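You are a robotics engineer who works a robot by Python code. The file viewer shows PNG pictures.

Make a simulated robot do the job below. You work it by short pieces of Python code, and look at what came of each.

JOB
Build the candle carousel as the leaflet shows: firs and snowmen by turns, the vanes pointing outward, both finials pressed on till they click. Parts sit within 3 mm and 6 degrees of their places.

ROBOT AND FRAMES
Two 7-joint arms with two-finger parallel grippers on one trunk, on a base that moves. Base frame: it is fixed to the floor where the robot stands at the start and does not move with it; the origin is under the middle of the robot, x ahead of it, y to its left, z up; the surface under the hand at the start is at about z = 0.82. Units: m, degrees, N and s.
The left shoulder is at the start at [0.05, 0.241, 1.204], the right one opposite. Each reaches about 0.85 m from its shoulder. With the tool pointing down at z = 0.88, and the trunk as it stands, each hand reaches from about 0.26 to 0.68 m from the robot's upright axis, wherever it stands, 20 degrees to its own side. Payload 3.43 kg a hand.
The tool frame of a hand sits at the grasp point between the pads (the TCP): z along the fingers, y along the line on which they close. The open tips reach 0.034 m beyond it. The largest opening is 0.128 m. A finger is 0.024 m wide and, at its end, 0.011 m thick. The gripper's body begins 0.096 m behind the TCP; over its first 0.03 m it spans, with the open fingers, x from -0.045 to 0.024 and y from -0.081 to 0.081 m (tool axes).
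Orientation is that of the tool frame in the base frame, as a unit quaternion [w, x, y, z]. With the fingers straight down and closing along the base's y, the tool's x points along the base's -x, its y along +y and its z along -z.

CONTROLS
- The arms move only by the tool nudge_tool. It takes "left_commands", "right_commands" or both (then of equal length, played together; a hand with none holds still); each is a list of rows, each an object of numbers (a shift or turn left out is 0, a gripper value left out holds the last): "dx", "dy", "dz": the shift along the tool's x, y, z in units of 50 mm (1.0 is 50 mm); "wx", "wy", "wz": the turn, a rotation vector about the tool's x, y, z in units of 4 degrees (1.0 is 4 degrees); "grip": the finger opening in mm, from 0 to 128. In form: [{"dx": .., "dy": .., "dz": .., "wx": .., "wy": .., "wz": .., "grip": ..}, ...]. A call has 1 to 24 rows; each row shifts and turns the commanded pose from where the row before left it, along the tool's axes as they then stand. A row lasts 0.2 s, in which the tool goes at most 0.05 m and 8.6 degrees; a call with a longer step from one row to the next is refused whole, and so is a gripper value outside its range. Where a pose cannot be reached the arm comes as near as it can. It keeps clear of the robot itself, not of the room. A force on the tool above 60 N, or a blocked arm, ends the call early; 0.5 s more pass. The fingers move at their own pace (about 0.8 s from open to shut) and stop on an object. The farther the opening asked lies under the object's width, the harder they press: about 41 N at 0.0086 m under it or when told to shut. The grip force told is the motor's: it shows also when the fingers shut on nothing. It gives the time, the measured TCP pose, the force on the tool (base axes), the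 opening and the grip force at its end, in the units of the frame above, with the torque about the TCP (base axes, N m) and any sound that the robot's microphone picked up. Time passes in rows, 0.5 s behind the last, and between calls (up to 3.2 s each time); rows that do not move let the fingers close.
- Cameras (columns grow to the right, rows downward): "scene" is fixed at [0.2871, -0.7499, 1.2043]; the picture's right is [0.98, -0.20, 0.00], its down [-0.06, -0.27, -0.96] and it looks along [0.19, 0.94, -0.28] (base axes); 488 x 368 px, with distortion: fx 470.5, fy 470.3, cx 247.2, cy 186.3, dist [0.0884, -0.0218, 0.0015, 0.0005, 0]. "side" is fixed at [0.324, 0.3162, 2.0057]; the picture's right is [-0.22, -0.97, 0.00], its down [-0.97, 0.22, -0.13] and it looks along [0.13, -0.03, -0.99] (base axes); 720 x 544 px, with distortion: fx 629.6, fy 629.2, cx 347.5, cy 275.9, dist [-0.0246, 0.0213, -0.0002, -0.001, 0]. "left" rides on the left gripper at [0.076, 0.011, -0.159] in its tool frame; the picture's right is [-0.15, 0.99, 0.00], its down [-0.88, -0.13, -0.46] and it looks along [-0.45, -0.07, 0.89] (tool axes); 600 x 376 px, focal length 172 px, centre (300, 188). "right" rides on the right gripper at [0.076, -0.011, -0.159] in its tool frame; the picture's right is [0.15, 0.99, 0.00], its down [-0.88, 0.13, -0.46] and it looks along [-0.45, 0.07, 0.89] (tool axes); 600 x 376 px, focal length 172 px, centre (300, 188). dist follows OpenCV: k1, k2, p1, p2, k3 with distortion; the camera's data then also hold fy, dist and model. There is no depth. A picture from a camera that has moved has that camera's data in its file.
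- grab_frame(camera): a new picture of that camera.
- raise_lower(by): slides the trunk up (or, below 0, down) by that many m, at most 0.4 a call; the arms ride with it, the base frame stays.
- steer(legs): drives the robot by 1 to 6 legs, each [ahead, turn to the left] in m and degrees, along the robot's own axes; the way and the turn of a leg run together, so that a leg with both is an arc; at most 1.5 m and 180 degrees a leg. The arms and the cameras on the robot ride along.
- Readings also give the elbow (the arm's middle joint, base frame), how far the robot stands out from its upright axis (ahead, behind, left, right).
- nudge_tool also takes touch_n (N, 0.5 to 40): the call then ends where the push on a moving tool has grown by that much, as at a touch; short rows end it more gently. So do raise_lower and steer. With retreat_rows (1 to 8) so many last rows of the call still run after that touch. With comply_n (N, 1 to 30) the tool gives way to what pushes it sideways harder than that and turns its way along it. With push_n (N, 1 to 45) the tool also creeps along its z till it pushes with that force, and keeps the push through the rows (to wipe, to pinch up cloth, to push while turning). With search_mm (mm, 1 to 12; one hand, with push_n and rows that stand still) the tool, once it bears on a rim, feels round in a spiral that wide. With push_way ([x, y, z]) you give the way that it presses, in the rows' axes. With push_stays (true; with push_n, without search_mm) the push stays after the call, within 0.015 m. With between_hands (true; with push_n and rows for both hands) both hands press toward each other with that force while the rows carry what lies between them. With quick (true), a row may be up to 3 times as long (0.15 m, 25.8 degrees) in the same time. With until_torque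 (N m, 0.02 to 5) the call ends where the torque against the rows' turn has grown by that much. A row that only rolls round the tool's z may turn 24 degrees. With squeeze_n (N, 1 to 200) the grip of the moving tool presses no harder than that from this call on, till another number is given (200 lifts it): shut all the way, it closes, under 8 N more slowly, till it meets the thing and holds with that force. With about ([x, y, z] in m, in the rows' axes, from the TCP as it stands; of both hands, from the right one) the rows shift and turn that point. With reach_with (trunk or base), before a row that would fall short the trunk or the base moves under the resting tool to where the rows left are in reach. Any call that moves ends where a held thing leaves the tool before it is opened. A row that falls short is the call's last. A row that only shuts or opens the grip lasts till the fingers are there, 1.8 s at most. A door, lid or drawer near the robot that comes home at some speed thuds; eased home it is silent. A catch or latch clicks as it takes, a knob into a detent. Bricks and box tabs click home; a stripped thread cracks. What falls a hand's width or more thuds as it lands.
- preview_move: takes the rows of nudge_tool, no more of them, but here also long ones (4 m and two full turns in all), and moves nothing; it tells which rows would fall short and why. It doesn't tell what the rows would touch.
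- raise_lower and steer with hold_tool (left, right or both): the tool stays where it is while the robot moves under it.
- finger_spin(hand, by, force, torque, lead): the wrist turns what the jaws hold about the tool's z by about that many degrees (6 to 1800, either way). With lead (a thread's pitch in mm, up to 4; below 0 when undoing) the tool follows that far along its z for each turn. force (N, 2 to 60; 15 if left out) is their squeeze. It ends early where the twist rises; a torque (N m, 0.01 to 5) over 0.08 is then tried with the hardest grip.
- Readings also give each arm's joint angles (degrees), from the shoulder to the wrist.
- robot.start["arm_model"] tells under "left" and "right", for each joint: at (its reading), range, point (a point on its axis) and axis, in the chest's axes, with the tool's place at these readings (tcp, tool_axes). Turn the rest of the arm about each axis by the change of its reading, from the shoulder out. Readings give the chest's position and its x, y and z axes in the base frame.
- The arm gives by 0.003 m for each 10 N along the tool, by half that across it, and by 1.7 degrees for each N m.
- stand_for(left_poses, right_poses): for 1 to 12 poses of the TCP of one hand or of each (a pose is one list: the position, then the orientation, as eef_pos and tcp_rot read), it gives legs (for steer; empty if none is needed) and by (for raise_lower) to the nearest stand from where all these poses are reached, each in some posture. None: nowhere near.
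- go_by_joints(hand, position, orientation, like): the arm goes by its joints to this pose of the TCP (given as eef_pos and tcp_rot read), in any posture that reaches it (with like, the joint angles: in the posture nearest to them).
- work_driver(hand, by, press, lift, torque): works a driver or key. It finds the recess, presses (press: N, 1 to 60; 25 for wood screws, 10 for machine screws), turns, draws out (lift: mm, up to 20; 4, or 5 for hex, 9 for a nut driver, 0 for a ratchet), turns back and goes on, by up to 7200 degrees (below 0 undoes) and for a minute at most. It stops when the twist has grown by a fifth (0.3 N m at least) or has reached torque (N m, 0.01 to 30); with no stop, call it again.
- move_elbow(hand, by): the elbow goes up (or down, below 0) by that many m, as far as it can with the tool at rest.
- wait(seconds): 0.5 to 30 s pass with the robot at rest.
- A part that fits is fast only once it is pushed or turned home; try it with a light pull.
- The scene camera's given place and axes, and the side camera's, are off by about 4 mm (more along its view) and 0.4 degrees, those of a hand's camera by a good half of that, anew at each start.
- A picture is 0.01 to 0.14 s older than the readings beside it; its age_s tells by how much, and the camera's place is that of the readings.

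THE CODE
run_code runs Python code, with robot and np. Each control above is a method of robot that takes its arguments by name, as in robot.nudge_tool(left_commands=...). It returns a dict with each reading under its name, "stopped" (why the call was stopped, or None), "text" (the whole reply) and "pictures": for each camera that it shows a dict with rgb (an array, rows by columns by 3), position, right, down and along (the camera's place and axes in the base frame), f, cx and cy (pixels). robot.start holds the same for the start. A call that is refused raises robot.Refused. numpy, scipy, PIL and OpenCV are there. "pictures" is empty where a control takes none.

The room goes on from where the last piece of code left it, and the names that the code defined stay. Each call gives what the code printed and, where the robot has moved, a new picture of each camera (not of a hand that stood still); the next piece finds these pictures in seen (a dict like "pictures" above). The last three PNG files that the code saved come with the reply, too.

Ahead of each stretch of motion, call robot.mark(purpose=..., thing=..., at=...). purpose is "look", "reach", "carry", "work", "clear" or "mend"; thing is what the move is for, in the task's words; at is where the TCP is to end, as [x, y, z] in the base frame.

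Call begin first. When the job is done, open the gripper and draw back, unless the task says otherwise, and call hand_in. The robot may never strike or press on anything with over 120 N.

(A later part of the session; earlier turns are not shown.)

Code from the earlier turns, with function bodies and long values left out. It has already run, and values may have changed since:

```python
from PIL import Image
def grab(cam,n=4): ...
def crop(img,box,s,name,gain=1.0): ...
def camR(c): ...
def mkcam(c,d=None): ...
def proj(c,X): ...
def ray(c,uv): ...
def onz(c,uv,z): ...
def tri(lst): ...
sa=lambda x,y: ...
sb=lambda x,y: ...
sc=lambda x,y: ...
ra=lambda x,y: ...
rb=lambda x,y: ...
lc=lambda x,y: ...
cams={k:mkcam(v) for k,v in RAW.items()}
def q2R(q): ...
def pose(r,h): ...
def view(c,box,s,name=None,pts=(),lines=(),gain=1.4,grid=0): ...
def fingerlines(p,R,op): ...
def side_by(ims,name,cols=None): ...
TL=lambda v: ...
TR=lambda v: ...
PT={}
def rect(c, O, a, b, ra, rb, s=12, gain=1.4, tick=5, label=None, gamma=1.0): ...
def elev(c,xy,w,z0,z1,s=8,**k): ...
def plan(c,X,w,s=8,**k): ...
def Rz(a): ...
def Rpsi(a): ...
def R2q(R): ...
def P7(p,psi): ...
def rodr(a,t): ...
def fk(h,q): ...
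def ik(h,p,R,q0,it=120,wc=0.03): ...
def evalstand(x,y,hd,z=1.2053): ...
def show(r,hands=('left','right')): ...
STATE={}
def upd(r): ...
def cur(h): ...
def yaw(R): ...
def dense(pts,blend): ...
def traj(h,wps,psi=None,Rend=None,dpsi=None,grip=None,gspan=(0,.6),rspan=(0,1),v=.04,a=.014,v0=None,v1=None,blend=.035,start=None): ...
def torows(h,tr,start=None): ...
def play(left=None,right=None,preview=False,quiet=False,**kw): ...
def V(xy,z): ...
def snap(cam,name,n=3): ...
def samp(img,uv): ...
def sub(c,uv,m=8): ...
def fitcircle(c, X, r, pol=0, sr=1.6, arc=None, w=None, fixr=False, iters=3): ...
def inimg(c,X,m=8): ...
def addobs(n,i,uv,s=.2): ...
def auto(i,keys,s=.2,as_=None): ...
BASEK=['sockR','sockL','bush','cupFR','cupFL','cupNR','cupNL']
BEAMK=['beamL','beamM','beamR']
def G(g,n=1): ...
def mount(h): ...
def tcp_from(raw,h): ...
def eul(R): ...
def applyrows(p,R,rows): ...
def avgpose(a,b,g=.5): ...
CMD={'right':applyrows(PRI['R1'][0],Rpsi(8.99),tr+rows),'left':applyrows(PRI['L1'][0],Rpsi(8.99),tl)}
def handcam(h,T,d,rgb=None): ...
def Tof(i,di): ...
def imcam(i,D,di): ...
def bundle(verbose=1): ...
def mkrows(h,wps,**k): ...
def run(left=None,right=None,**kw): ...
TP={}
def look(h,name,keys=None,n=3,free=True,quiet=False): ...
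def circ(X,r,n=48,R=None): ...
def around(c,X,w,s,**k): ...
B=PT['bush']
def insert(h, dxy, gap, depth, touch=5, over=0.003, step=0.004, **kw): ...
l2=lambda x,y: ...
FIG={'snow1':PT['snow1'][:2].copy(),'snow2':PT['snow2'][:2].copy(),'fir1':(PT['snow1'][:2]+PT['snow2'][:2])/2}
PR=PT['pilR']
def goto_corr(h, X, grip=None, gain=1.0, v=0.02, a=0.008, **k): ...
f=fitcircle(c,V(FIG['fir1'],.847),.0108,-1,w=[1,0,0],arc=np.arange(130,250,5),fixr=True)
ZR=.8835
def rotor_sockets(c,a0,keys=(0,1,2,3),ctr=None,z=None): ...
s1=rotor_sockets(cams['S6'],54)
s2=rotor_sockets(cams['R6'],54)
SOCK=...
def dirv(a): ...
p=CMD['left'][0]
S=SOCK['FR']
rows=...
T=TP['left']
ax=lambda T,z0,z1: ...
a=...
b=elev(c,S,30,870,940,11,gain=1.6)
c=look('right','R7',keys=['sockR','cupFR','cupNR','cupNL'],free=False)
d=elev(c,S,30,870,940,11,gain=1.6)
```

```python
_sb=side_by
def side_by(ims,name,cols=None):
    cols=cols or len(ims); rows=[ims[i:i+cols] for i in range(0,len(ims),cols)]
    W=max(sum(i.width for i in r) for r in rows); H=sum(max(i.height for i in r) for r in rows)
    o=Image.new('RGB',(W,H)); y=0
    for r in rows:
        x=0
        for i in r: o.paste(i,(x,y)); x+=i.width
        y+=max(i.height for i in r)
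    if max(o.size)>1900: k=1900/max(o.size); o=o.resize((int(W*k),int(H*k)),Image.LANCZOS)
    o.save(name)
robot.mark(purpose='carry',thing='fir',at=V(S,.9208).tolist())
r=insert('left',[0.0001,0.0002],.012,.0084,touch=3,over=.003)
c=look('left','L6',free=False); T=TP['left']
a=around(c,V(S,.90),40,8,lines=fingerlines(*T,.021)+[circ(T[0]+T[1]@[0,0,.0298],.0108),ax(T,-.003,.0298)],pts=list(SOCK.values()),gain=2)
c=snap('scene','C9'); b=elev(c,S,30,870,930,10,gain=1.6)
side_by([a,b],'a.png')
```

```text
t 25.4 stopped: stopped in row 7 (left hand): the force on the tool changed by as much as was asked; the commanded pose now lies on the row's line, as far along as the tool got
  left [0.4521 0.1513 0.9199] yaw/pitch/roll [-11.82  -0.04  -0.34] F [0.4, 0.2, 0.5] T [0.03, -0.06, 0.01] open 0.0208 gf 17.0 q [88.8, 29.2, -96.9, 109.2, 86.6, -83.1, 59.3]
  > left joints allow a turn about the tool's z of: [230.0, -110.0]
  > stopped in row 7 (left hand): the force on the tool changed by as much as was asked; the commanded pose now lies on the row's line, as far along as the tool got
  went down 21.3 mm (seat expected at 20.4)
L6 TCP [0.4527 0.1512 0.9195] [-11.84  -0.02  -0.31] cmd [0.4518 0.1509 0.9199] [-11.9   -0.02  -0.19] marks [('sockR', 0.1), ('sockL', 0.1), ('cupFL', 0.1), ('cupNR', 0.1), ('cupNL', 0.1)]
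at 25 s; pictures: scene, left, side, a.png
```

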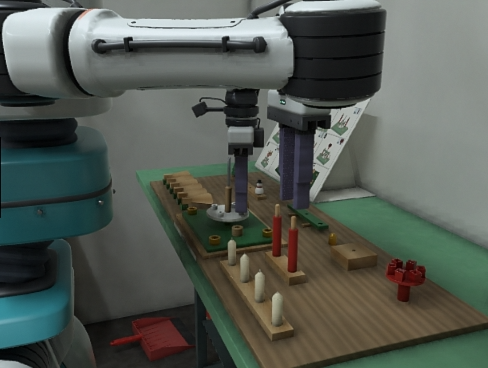

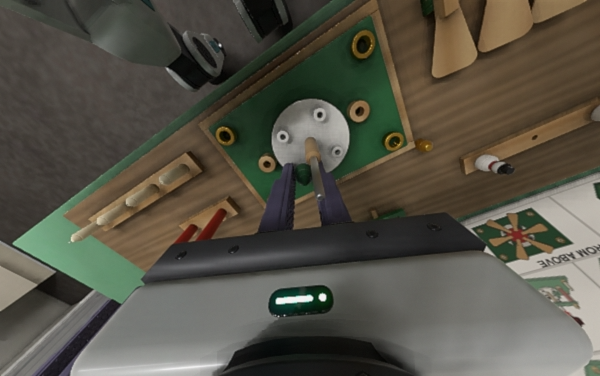

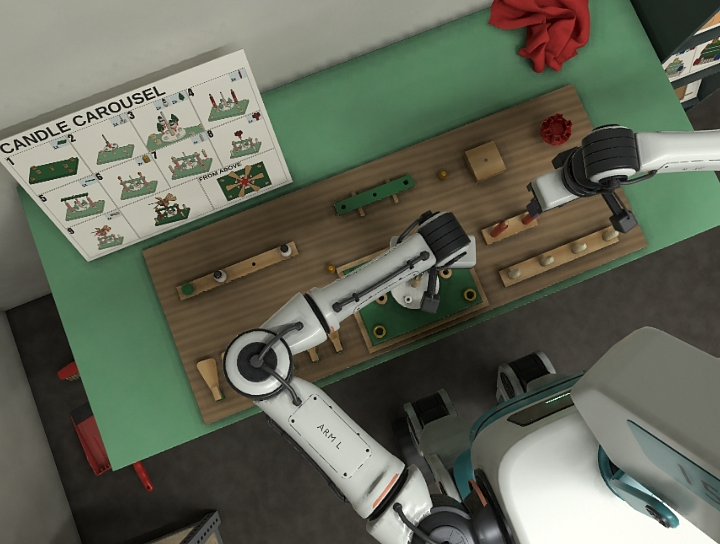

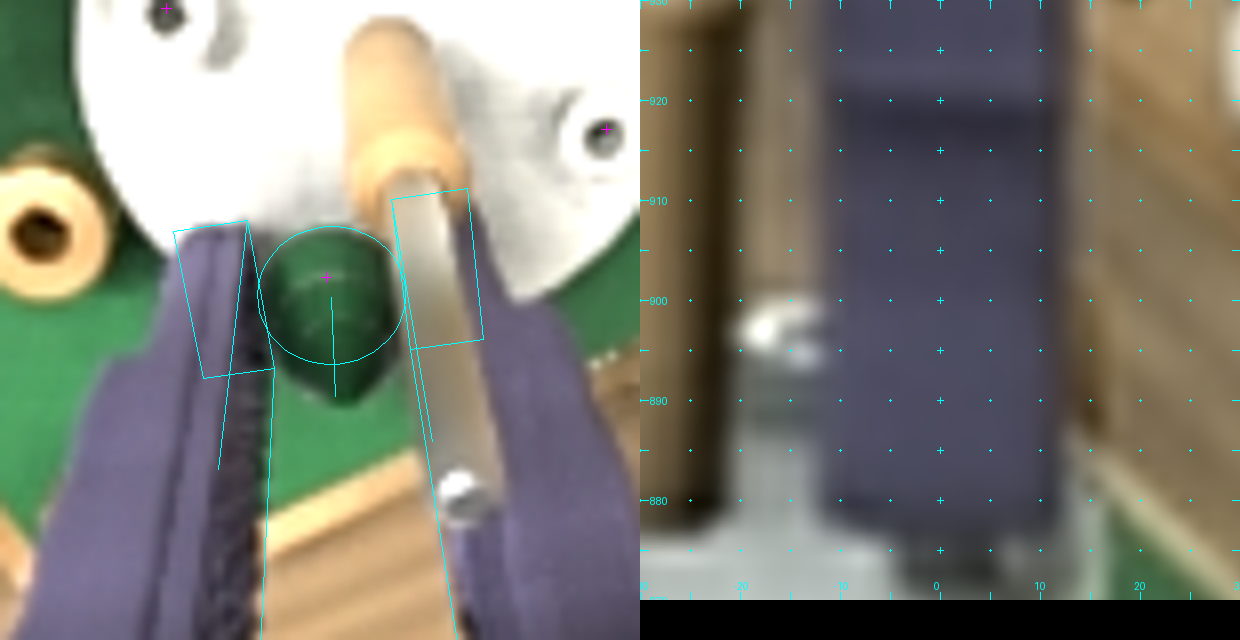

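```python
p=CMD['left'][0]; F=FIG['snow1']
robot.mark(purpose='clear',thing='fir',at=V(p,.975).tolist())
rows=G(31)+mkrows('left',[V(p,.985),V(p+dirv(0)*.075,.985),V(F,.975),V(F,.90)],psi=9,blend=[.02,.04,.05],rspan=(.3,.8),grip=36,gspan=(.3,1),a=.012)
r=run(left=rows)
c=look('left','L7',keys=BASEK+BEAMK); T=TP['left']
a=around(c,V(F,.86),40,8,lines=fingerlines(*T,STATE['left_opening'])+[circ(V(F,.847),.0105),circ(V(F,.8775),.004)])
c=snap('side','S7'); b=plan(c,V(B,.8835),55,5.8)
c=look('right','R8',keys=['sockR','cupFR','cupNR','cupNL','cupFL'],free=False); d=around(c,V(B,.9),50,6.4)
e=elev(snap('scene','C10'),B,55,850,1000,5,gain=1.6)
side_by([a,b,d,e],'a.png',2)
s1=rotor_sockets(cams['S7'],54,(0,1,2)); s2=rotor_sockets(cams['R8'],54,(0,1,2))
```

```text
t 28.9 stopped: None
  left [0.5443 0.3865 0.9   ] yaw/pitch/roll [ 9.06  0.24 -0.1 ] F [0.3, 1.1, -0.3] T [-0.04, -0.01, -0.01] open 0.0357 gf 0.1 q [86.8, 47.7, -96.6, 82.5, 89.2, -80.9, 35.0]
  > left joints allow a turn about the tool's z of: [200.0, -130.0]
L7 TCP [0.5433 0.3865 0.9002] [ 9.01  0.21 -0.23] cmd [0.5431 0.3858 0.9   ] [ 9.01  0.04 -0.01] marks [('sockL', 0.2), ('cupFR', 0.5), ('cupFL', 0.1), ('beamL', 0.1), ('beamM', 0.1), ('beamR', 0.1)]
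R8 TCP [ 0.4991 -0.067   1.001 ] [ 8.96 -0.09 -0.16] cmd [ 0.4992 -0.066   1.0005] [ 9.   -0.02 -0.05] marks [('sockR', 0.1), ('cupFR', 0.0), ('cupNR', 0.1), ('cupNL', 0.2), ('cupFL', 0.3)]
  sock 0 [0.4454 0.195  0.8835] r 2.9 rms 0.05 ang 52.6 rad 32.0
  sock 1 [0.4008 0.1876 0.8835] r 2.9 rms 0.03 ang 144.2 rad 30.9
  sock 2 [0.4078 0.1432 0.8835] r 3.0 rms 0.04 ang -124.5 rad 32.0
  sock 0 [0.4451 0.195  0.8835] r 2.7 rms 0.07 ang 53.0 rad 31.9
  sock 1 [0.4003 0.1889 0.8835] r 3.0 rms 0.10 ang 142.8 rad 32.1
  sock 2 [0.4079 0.1432 0.8835] r 3.0 rms 0.12 ang -124.5 rad 31.9
at 29 s; pictures: scene, left, side, a.png
```

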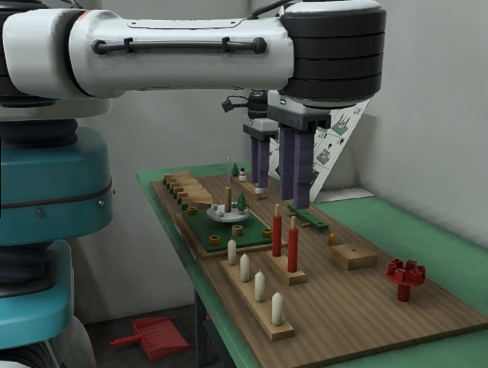

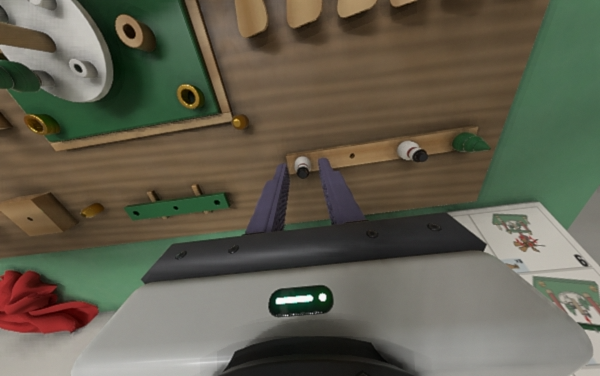

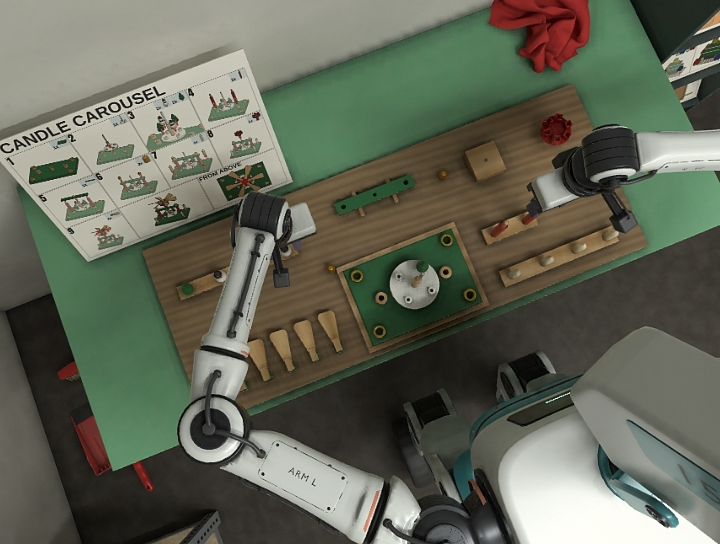

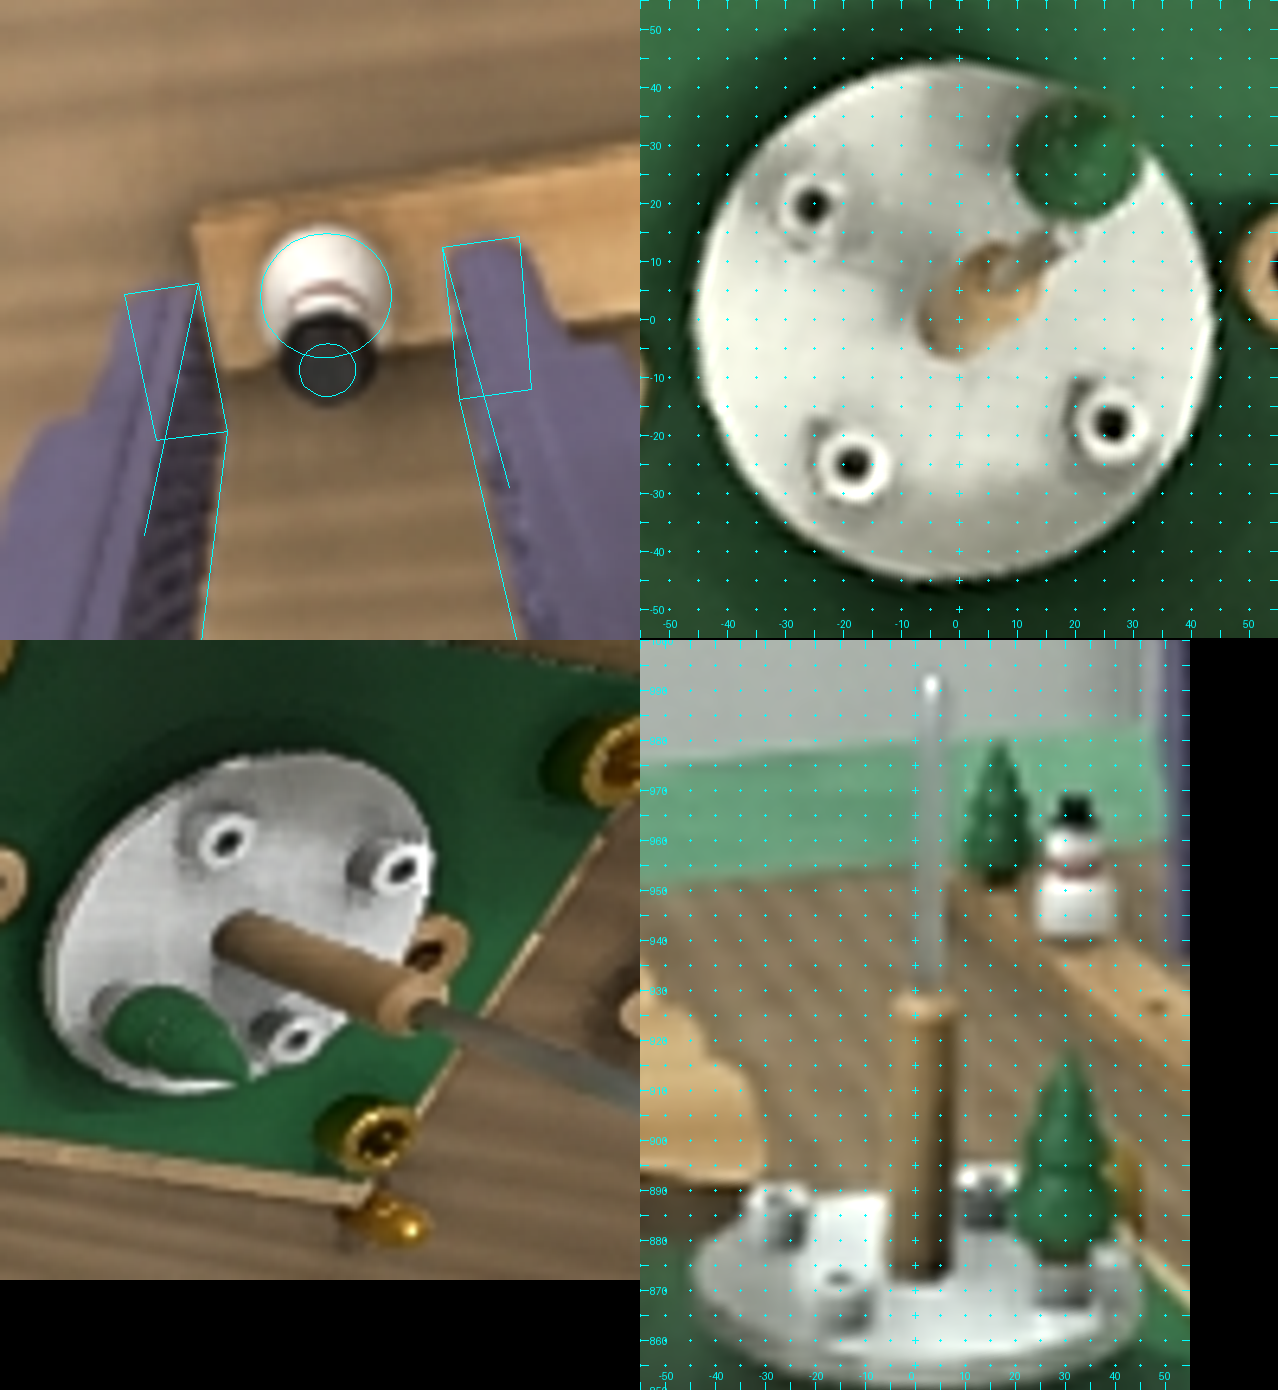

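```python
def tri2(ca,Xa,cb,Xb): return tri([(ca,proj(ca,Xa)[0]),(cb,proj(cb,Xb)[0])])
SOCK['FL']=tri2(cams['S7'],s1[0],cams['R8'],s2[0]); print(SOCK['FL'])
robot.mark(purpose='reach',thing='snowman',at=V(F,.8765).tolist())
r=run(left=goto_corr('left',V(F,.8765),gain=.6)+G(0),squeeze_n=20)
c=look('left','L8',keys=['sockL','cupFL']+BEAMK,free=False); Tg=TP['left']; zg=Tg[0][2]
print('offset in tool',Tg[1].T@(V(F,.847)-Tg[0]))
assert .017<STATE['left_opening']<.023
p=CMD['left'][0]; S=SOCK['FL']
robot.mark(purpose='carry',thing='snowman',at=V(S,.94).tolist())
rows=mkrows('left',[V(p,.96),V(S+dirv(45)*.06,.96),V(S,.955),V(S,.94)],psi=30,blend=[.045,.04,.012],rspan=(.15,.8),a=.012)
r=run(left=rows)
c=look('left','L9'); T=TP['left']
def figlines(T,zg,snow): 
    P=lambda z:T[0]+T[1]@[0,0,zg-z]
    return fingerlines(*T,.021)+([circ(P(.845),.0105),circ(P(.8775),.0045),circ(P(.871),.007)] if snow else [circ(P(.847),.0108),np.array([P(.847),P(.88)])])
a=around(cams['L8'],V(F,.86),40,8,lines=figlines(Tg,zg,1))
b=around(c,V(S,.90),40,8,lines=figlines(T,zg,1),pts=[S,s1[1],s1[2]])
e=elev(snap('scene','C11'),S,30,870,935,10,gain=1.6)
side_by([a,b,e],'a.png')
```

```text
[0.4453 0.195  0.8836]
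t 31.0 stopped: None
  left [0.5431 0.3851 0.8755] yaw/pitch/roll [ 8.95 -0.02  0.23] F [0.6, 0.3, -0.3] T [-0.01, 0.0, -0.01] open 0.02 gf 19.6 q [84.2, 46.9, -97.1, 81.8, 87.4, -78.4, 35.4]
  > left joints allow a turn about the tool's z of: [200.0, -130.0]
L8 TCP [0.5429 0.3856 0.8757] [ 9.02 -0.01  0.27] cmd [0.543  0.3855 0.8763] [ 9.    0.07 -0.03] marks [('sockL', 0.1), ('cupFL', 0.0), ('beamL', 0.1), ('beamM', 0.3), ('beamR', 0.1)]
offset in tool [ 0.     -0.      0.0287]
t 33.5 stopped: None
  left [0.445  0.1956 0.9386] yaw/pitch/roll [30.02  0.11  0.03] F [-0.1, 0.0, -1.1] T [0.0, 0.03, 0.0] open 0.02 gf 18.9 q [88.6, 37.6, -94.1, 113.3, 87.3, -85.9, 96.8]
  > left joints allow a turn about the tool's z of: [270.0, -70.0]
L9 TCP [0.4451 0.1956 0.9391] [30.    0.15  0.11] cmd [0.4452 0.1951 0.9398] [30.    0.02  0.  ] marks [('sockR', 0.0), ('sockL', 0.1), ('cupFR', 0.0), ('cupFL', 0.4), ('cupNR', 0.1), ('cupNL', 0.2)]
at 33 s; pictures: scene, left, side, a.png
```

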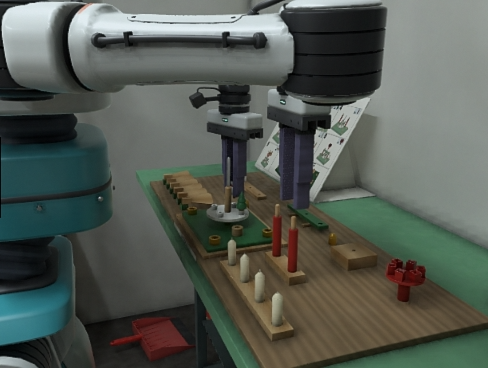

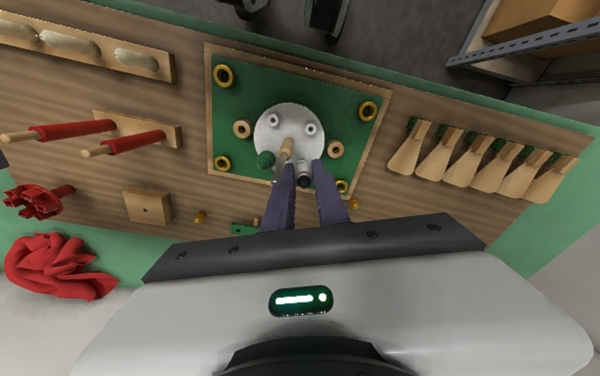

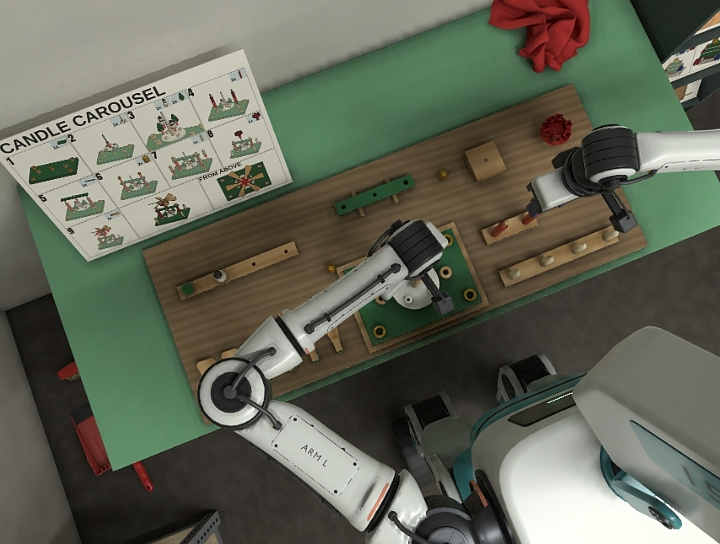

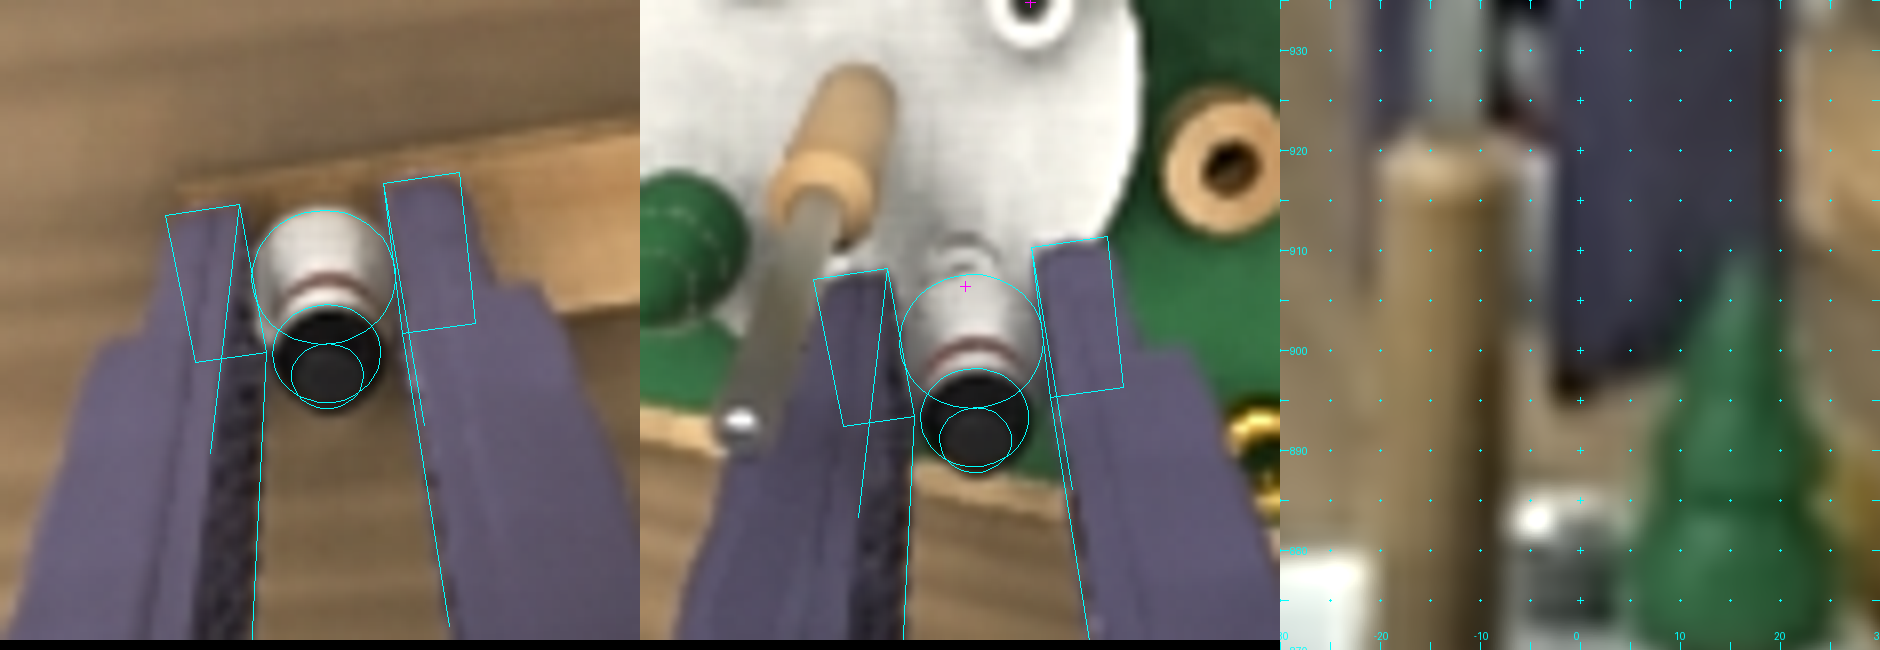

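```python
def aim(h,X,off=np.zeros(3),g=.6):
    # sideways change of the command that brings the tool point 'off' over X
    T=TP[h]; C=CMD[h]; e_meas=np.array(X)-(T[0]+T[1]@off); e_cmd=np.array(X)-(C[0]+C[1]@off)
    d=g*e_meas+(1-g)*e_cmd; print('  offset seen',(e_meas[:2]*1e3).round(1),'by command',(e_cmd[:2]*1e3).round(1)); return d[:2]
def put_fig(S,zg,name):
    zs=S[2]+zg-.8395
    robot.mark(purpose='carry',thing=name,at=V(S,zs).tolist())
    r=insert('left',aim('left',S,np.array([0,0,zg-.8315])),TP['left'][0][2]-zs-.008,.008,touch=3,over=.003)
    ok=STATE['left_eef_pos'][2]<zs+.0025 and np.linalg.norm(STATE['left_force'][:2])<4
    print('seated' if ok else 'NOT SEATED'); return ok
ok=put_fig(S,zg,'snowman')
if ok:
    p=CMD['left'][0]; F=FIG['snow2']
    robot.mark(purpose='clear',thing='snowman',at=V(F,.90).tolist())
    rows=G(31)+mkrows('left',[V(p,.985),V(p+dirv(55)*.06,.985),V(F,.975),V(F,.90)],psi=9,blend=[.02,.03,.05],rspan=(.25,.8),grip=36,gspan=(.3,1),a=.012)
    r=run(left=rows)
    c=look('left','L10',keys=['sockL','cupFL']+BEAMK); T=TP['left']
    a=around(c,V(F,.86),40,8,lines=figlines((V(F,.8757),Rpsi(9)),.8757,1)[6:]+fingerlines(*T,.036))
    c=snap('side','S8'); b=plan(c,V(B,.8835),55,5.8)
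    c=look('right','R9',keys=['sockR','cupFR','cupNR','cupNL'],free=False); d=around(c,V(B,.9),50,6.4)
    e=elev(snap('scene','C12'),B,55,850,1000,5,gain=1.6)
    side_by([a,b,d,e],'a.png',2)
    s1=rotor_sockets(cams['S8'],54,(1,2)); s2=rotor_sockets(cams['R9'],54,(1,2))
    for k in (1,2): print(tri2(cams['S8'],s1[k],cams['R9'],s2[k]))
```

```text
offset seen [ 0.3 -0.6] by command [ 0.1 -0.2]
t 35.0 stopped: None
  left [0.4462 0.1948 0.9181] yaw/pitch/roll [30.02  0.11  0.03] F [-0.5, 0.3, 2.0] T [-0.01, -0.01, -0.03] open 0.0195 gf 19.0 q [86.4, 37.1, -95.3, 112.4, 84.7, -84.2, 96.7]
  > left joints allow a turn about the tool's z of: [270.0, -70.0]
  went down 21.0 mm (seat expected at 19.3)
seated
t 38.8 stopped: None
  left [0.524  0.5125 0.9013] yaw/pitch/roll [ 9.18 -0.02  0.23] F [-0.8, -0.3, 0.1] T [-0.03, 0.03, -0.02] open 0.0357 gf 0.1 q [82.8, 56.7, -91.9, 72.1, 88.5, -81.3, 15.7]
  > left joints allow a turn about the tool's z of: [180.0, -150.0]
L10 TCP [0.5233 0.5125 0.9015] [ 9.19 -0.01  0.19] cmd [0.5224 0.5134 0.9002] [ 9.03 -0.    0.03] marks [('cupFL', 0.1), ('beamL', 0.1), ('beamM', 0.1), ('beamR', 0.0)]
R9 TCP [ 0.4991 -0.067   1.001 ] [ 8.93 -0.07 -0.2 ] cmd [ 0.4992 -0.066   1.0005] [ 9.   -0.02 -0.05] marks [('sockR', 0.0), ('cupFR', 0.0), ('cupNR', 0.0), ('cupNL', 0.2)]
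  sock 1 [0.4014 0.1891 0.8835] r 2.9 rms 0.05 ang 141.3 rad 31.4
  sock 2 [0.4076 0.1445 0.8835] r 2.7 rms 0.10 ang -126.2 rad 31.0
  sock 1 [0.4016 0.1899 0.8835] r 3.0 rms 0.18 ang 140.0 rad 31.7
  sock 2 [0.4074 0.1453 0.8835] r 3.0 rms 0.09 ang -127.3 rad 30.5
[0.4015 0.1892 0.8841]
[0.4075 0.1446 0.8843]
at 39 s; pictures: scene, left, side, a.png
```

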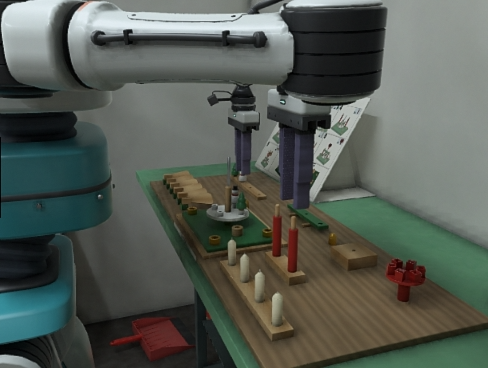

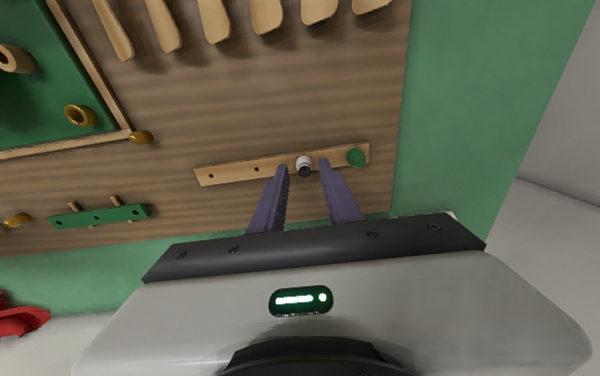

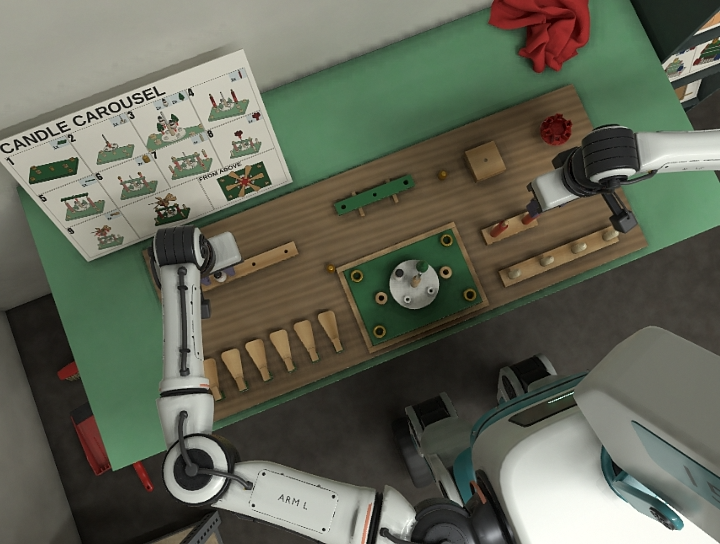

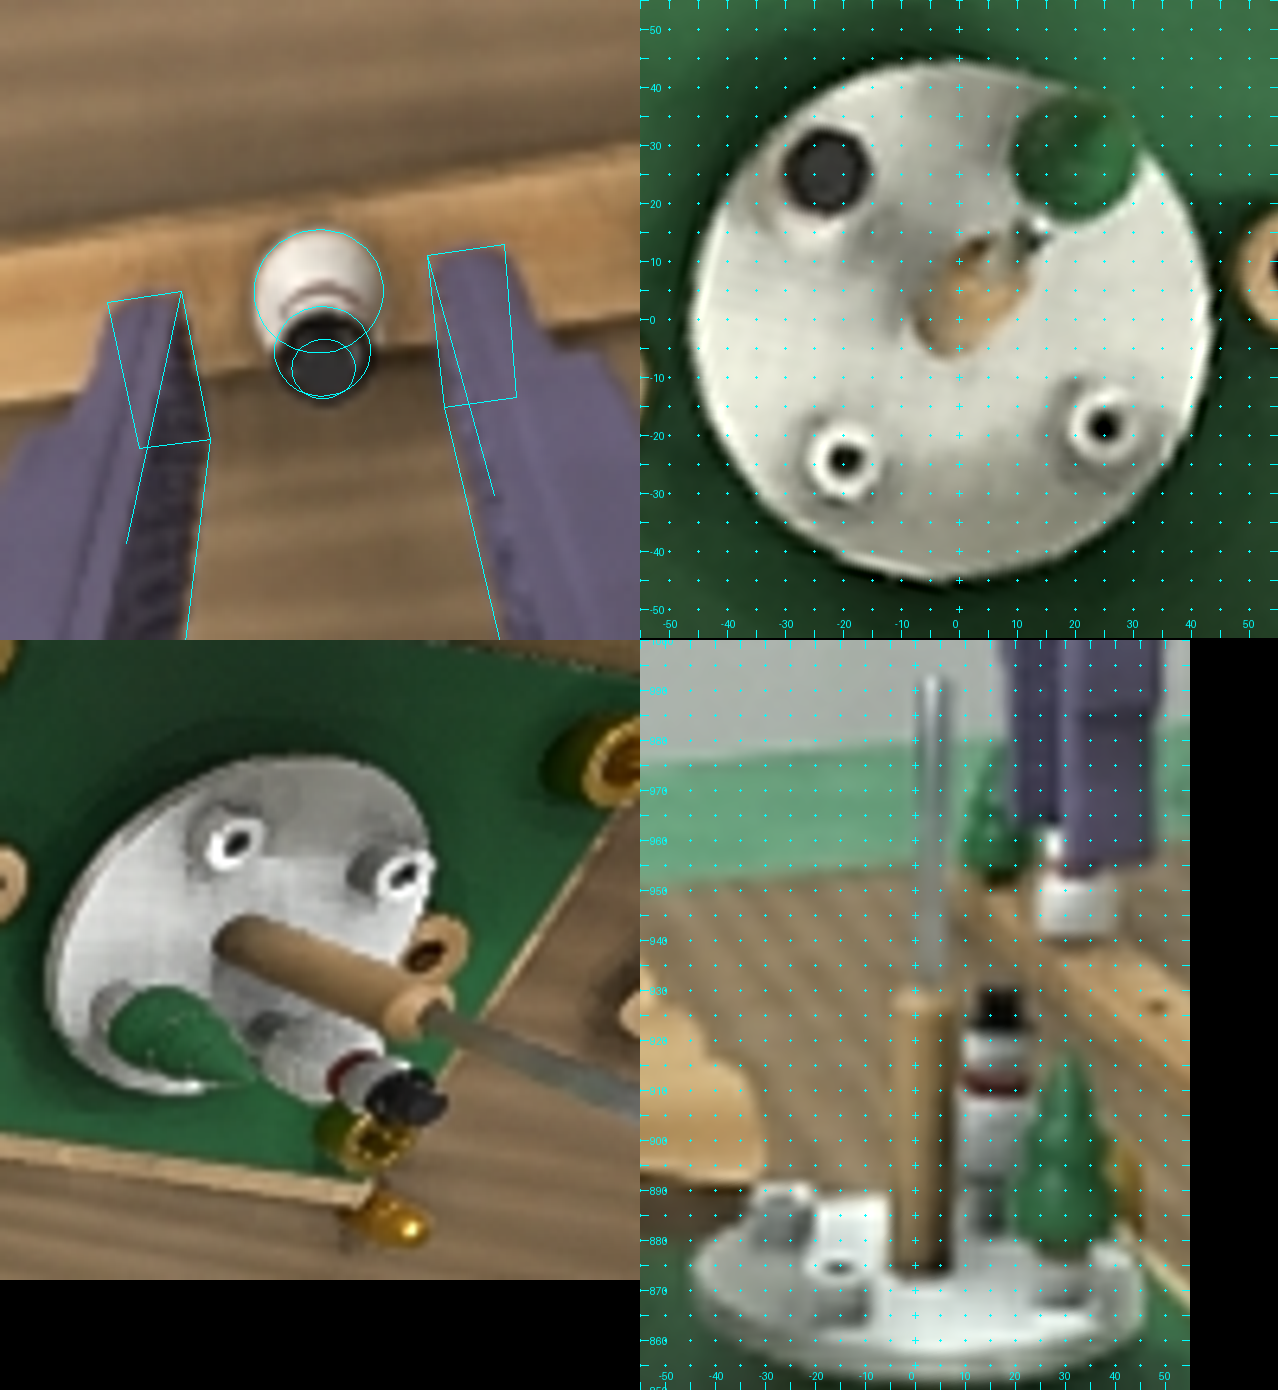

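```python
SOCK['NR']=np.array([.4075,.1446,.8843]); SOCK['NL']=np.array([.4015,.1892,.8841])
F=FIG['snow2']+[.0002,0]
robot.mark(purpose='reach',thing='snowman',at=V(F,.8765).tolist())
r=run(left=goto_corr('left',V(F,.8765),gain=.6)+G(0),squeeze_n=20)
c=look('left','L11',keys=['cupFL']+BEAMK,free=False); Tg=TP['left']; zg=Tg[0][2]
print('offset in tool',Tg[1].T@(V(F,.847)-Tg[0]))
assert .017<STATE['left_opening']<.023
p=CMD['left'][0]; S=SOCK['NR']
robot.mark(purpose='carry',thing='snowman',at=V(S,.94).tolist())
rows=mkrows('left',[V(p,.975),[.385,.24,.985],[.375,.15,.975],V(S,.96),V(S,.94)],psi=30,blend=[.05,.04,.025,.012],rspan=(.15,.8),a=.012)
r=run(left=rows)
c=look('left','L12'); T=TP['left']
a=around(cams['L11'],V(F,.86),40,8,lines=figlines(Tg,zg,1))
b=around(c,V(S,.90),40,8,lines=figlines(T,zg,1),pts=[S,SOCK['NL']])
e=elev(snap('scene','C13'),S,30,870,935,10,gain=1.6)
side_by([a,b,e],'a.png')
```

```text
t 40.8 stopped: None
  left [0.5223 0.5134 0.8772] yaw/pitch/roll [ 8.72 -0.13  0.22] F [-0.1, -0.5, 0.2] T [-0.02, 0.01, 0.01] open 0.0198 gf 16.7 q [79.9, 56.2, -92.0, 71.0, 87.8, -78.3, 14.9]
  > left joints allow a turn about the tool's z of: [180.0, -150.0]
L11 TCP [0.5224 0.5131 0.8766] [ 8.74 -0.12  0.17] cmd [0.5221 0.5137 0.8759] [ 9.02 -0.02  0.1 ] marks [('beamL', 0.0), ('beamM', 0.1), ('beamR', 0.1)]
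offset in tool [0.0001 0.0004 0.0296]
t 44.5 stopped: None
  left [0.4078 0.1436 0.9388] yaw/pitch/roll [29.91 -0.11 -0.03] F [0.1, 0.1, 0.2] T [0.01, 0.0, 0.01] open 0.0198 gf 17.0 q [88.4, 30.8, -94.6, 119.2, 85.9, -86.0, 109.5]
  > left joints allow a turn about the tool's z of: [280.0, -60.0]
L12 TCP [0.4076 0.1446 0.9398] [29.93 -0.18  0.02] cmd [0.4075 0.1445 0.9398] [29.99 -0.02 -0.  ] marks [('sockR', 0.1), ('sockL', 0.1), ('cupFR', 0.1), ('cupFL', 0.2), ('cupNR', 0.0), ('cupNL', 0.1)]
at 44 s; pictures: scene, left, side, a.png
```

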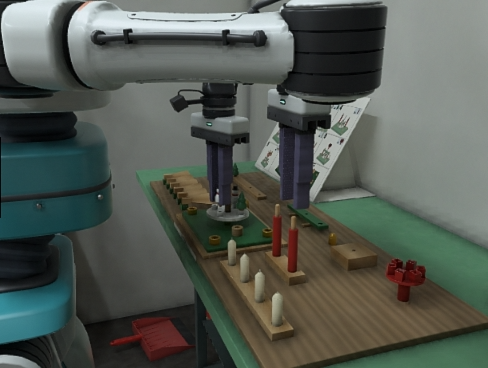

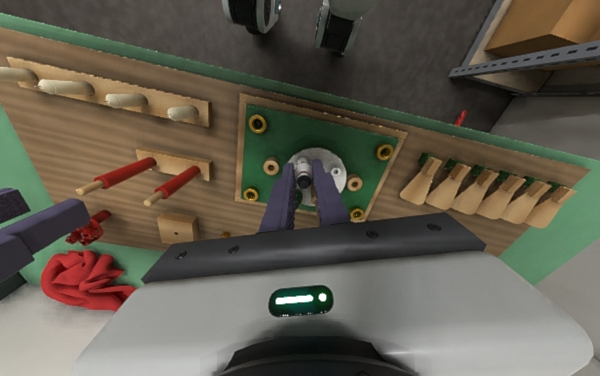

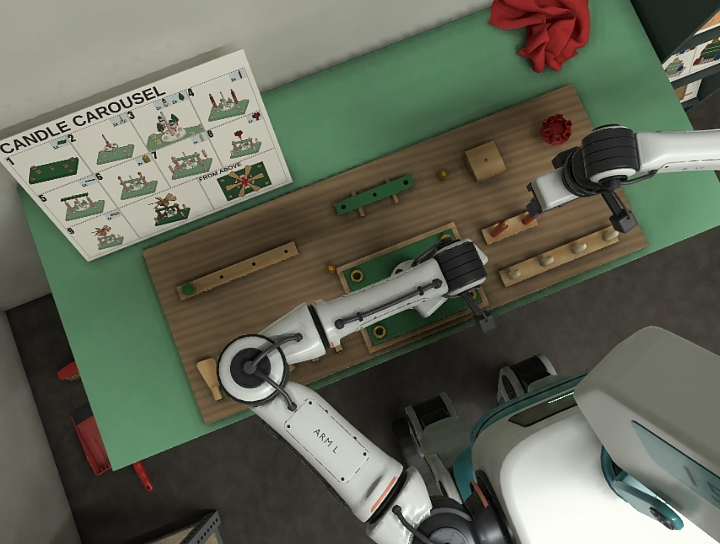

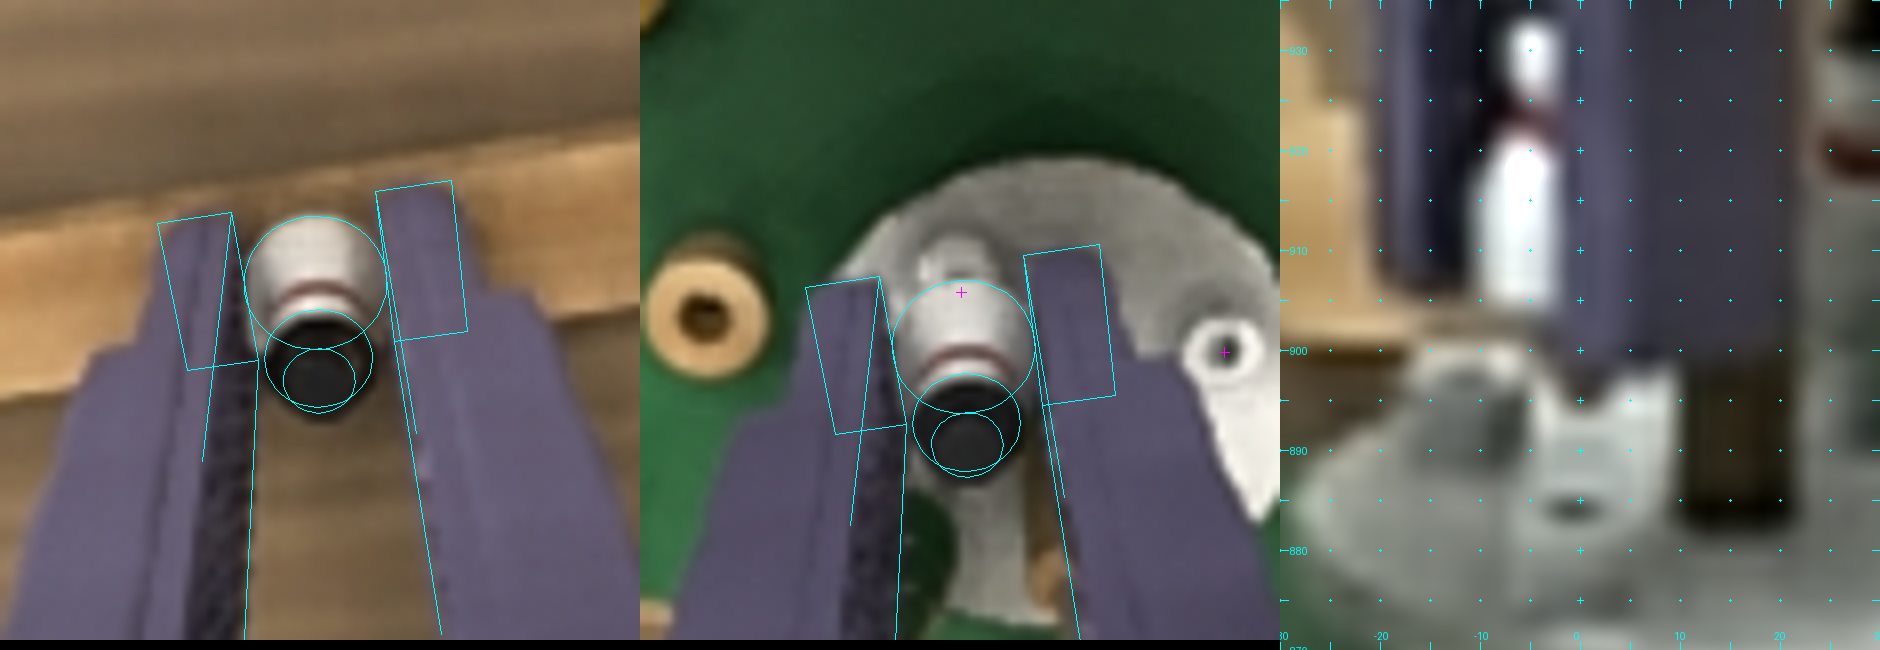

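```python
ok=put_fig(S+[-.0004,0,0],zg,'snowman')
if ok:
    p=CMD['left'][0]; F=FIG['fir2']
    robot.mark(purpose='clear',thing='snowman',at=V(F,.90).tolist())
    rows=G(31)+mkrows('left',[V(p,.975),[.372,.14,.99],[.38,.24,.99],V(F,.975),V(F,.90)],psi=9,blend=[.012,.025,.04,.05],rspan=(.3,.8),grip=36,gspan=(.35,1),a=.012)
    r=run(left=rows)
    c=look('left','L13',keys=['cupFL']+BEAMK); T=TP['left']
    f=fitcircle(c,V(F,.847),.0108,-1,w=[1,0,0],arc=np.arange(60,300,5)); print(F,f)
    a=around(c,V(F,.86),40,8,lines=figlines((V(F,.8757),Rpsi(9)),.8757,0)[6:]+fingerlines(*T,.036))
    c=snap('side','S9'); b=plan(c,V(B,.8835),55,5.8)
    c=look('right','R10',keys=['sockR','cupFR','cupNR','cupNL'],free=False); d=around(c,V(B,.9),50,6.4)
    e=elev(snap('scene','C14'),B,55,850,1000,5,gain=1.6)
    side_by([a,b,d,e],'a.png',2)
    s1=rotor_sockets(cams['S9'],53,(1,)); s2=rotor_sockets(cams['R10'],53,(1,))
    for k in (1,): print(tri2(cams['S9'],s1[k],cams['R10'],s2[k]))
```

```text
offset seen [-0.6 -0. ] by command [-0.5  0.1]
t 46.1 stopped: stopped in row 6 (left hand): the force on the tool changed by as much as was asked; the commanded pose now lies on the row's line, as far along as the tool got
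  left [0.4048 0.1447 0.9259] yaw/pitch/roll [29.91 -0.11 -0.03] F [-0.6, -0.5, 0.1] T [0.05, -0.01, 0.0] open 0.0198 gf 16.9 q [86.9, 30.8, -95.6, 119.2, 84.0, -85.2, 109.8]
  > left joints allow a turn about the tool's z of: [280.0, -60.0]
  > stopped in row 6 (left hand): the force on the tool changed by as much as was asked; the commanded pose now lies on the row's line, as far along as the tool got
  went down 13.9 mm (seat expected at 18.4)
NOT SEATED
at 46 s; pictures: scene, left, side
```

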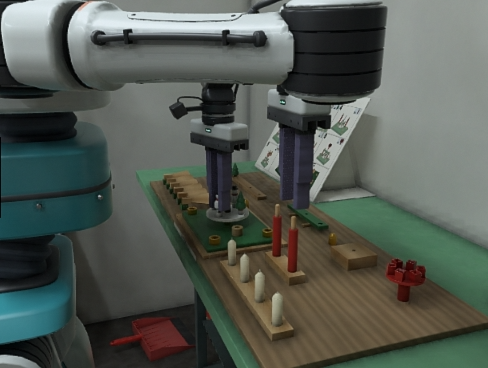

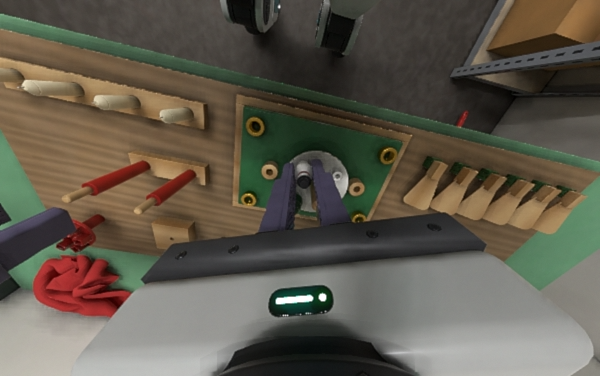

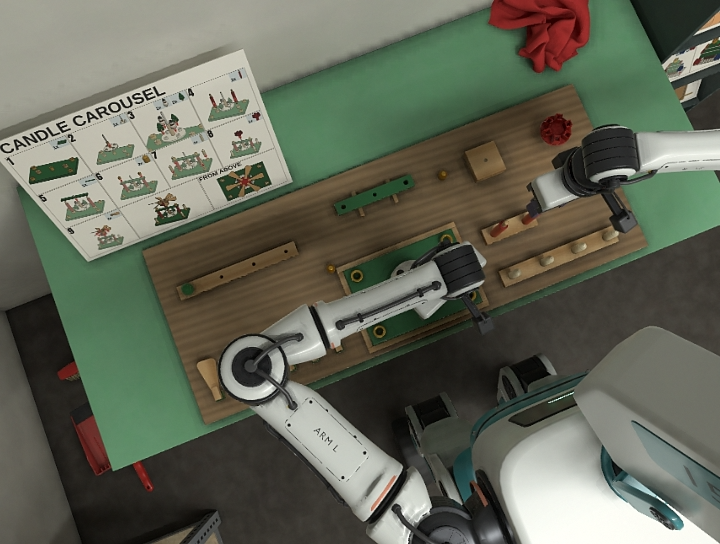

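```python
c=look('left','L13',free=False); T=TP['left']
s1=rotor_sockets(c,52,(1,),z=.884)
b=around(c,V(S,.90),40,8,lines=figlines(T,zg,1),pts=[S,SOCK['NL']])
e=elev(snap('scene','C14'),S,30,870,935,10,gain=1.6)
side_by([b,e,elev(cams['C14'],B,55,850,1000,4.3,gain=1.6)],'a.png')
```

```text
L13 TCP [0.4059 0.1444 0.9273] [29.95 -0.15 -0.  ] cmd [0.4063 0.1446 0.9259] [29.95 -0.08 -0.01] marks [('sockR', 0.1), ('sockL', 0.1), ('cupFR', 0.2), ('cupNR', 0.0), ('cupNL', 0.1)]
  sock 1 [0.4007 0.189  0.884 ] r 3.1 rms 0.10 ang 142.3 rad 31.9
at 46 s; pictures: a.png
```

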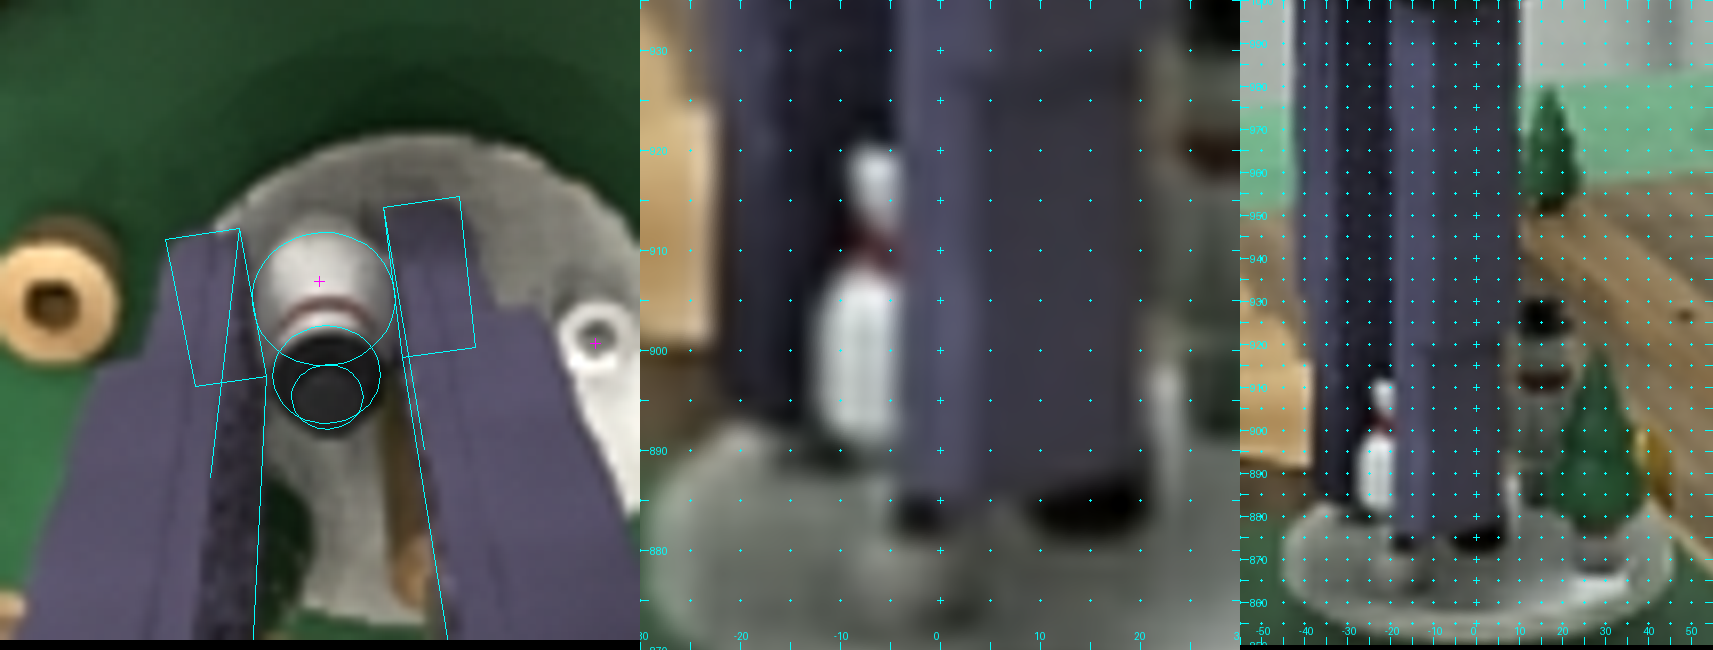

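```python
robot.mark(purpose='carry',thing='snowman',at=[.4068,.1443,.9205])
r=insert('left',[.0008,-.0002],.001,.005,touch=5,over=.002,step=.003)
c=look('left','L14',free=False); T=TP['left']
s1=rotor_sockets(c,52,(1,),z=.8835)
b=around(c,V(S,.90),40,8,lines=figlines(T,zg,1),pts=[S,SOCK['NL']])
e=elev(snap('scene','C15'),S,30,870,935,10,gain=1.6)
side_by([b,e],'a.png')
```

```text
t 47.4 stopped: stopped in row 4 (left hand): the force on the tool changed by as much as was asked; the commanded pose now lies on the row's line, as far along as the tool got
  left [0.4058 0.1441 0.9264] yaw/pitch/roll [29.91 -0.11 -0.03] F [-0.2, 0.3, 0.1] T [0.01, 0.01, -0.02] open 0.0198 gf 16.7 q [86.7, 30.8, -95.6, 119.2, 83.8, -85.2, 109.7]
  > left joints allow a turn about the tool's z of: [280.0, -60.0]
  > stopped in row 4 (left hand): the force on the tool changed by as much as was asked; the commanded pose now lies on the row's line, as far along as the tool got
  went down 0.9 mm (seat expected at 6.0)
L14 TCP [0.4062 0.1445 0.9264] [29.91 -0.21 -0.01] cmd [0.4067 0.1443 0.9264] [29.94 -0.09 -0.01] marks [('sockR', 0.0), ('sockL', 0.1), ('cupFR', 0.1), ('cupNR', 0.0), ('cupNL', 0.1)]
  sock 1 [0.4019 0.19   0.8835] r 3.0 rms 0.14 ang 139.5 rad 31.6
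at 47 s; pictures: scene, side, a.png
```

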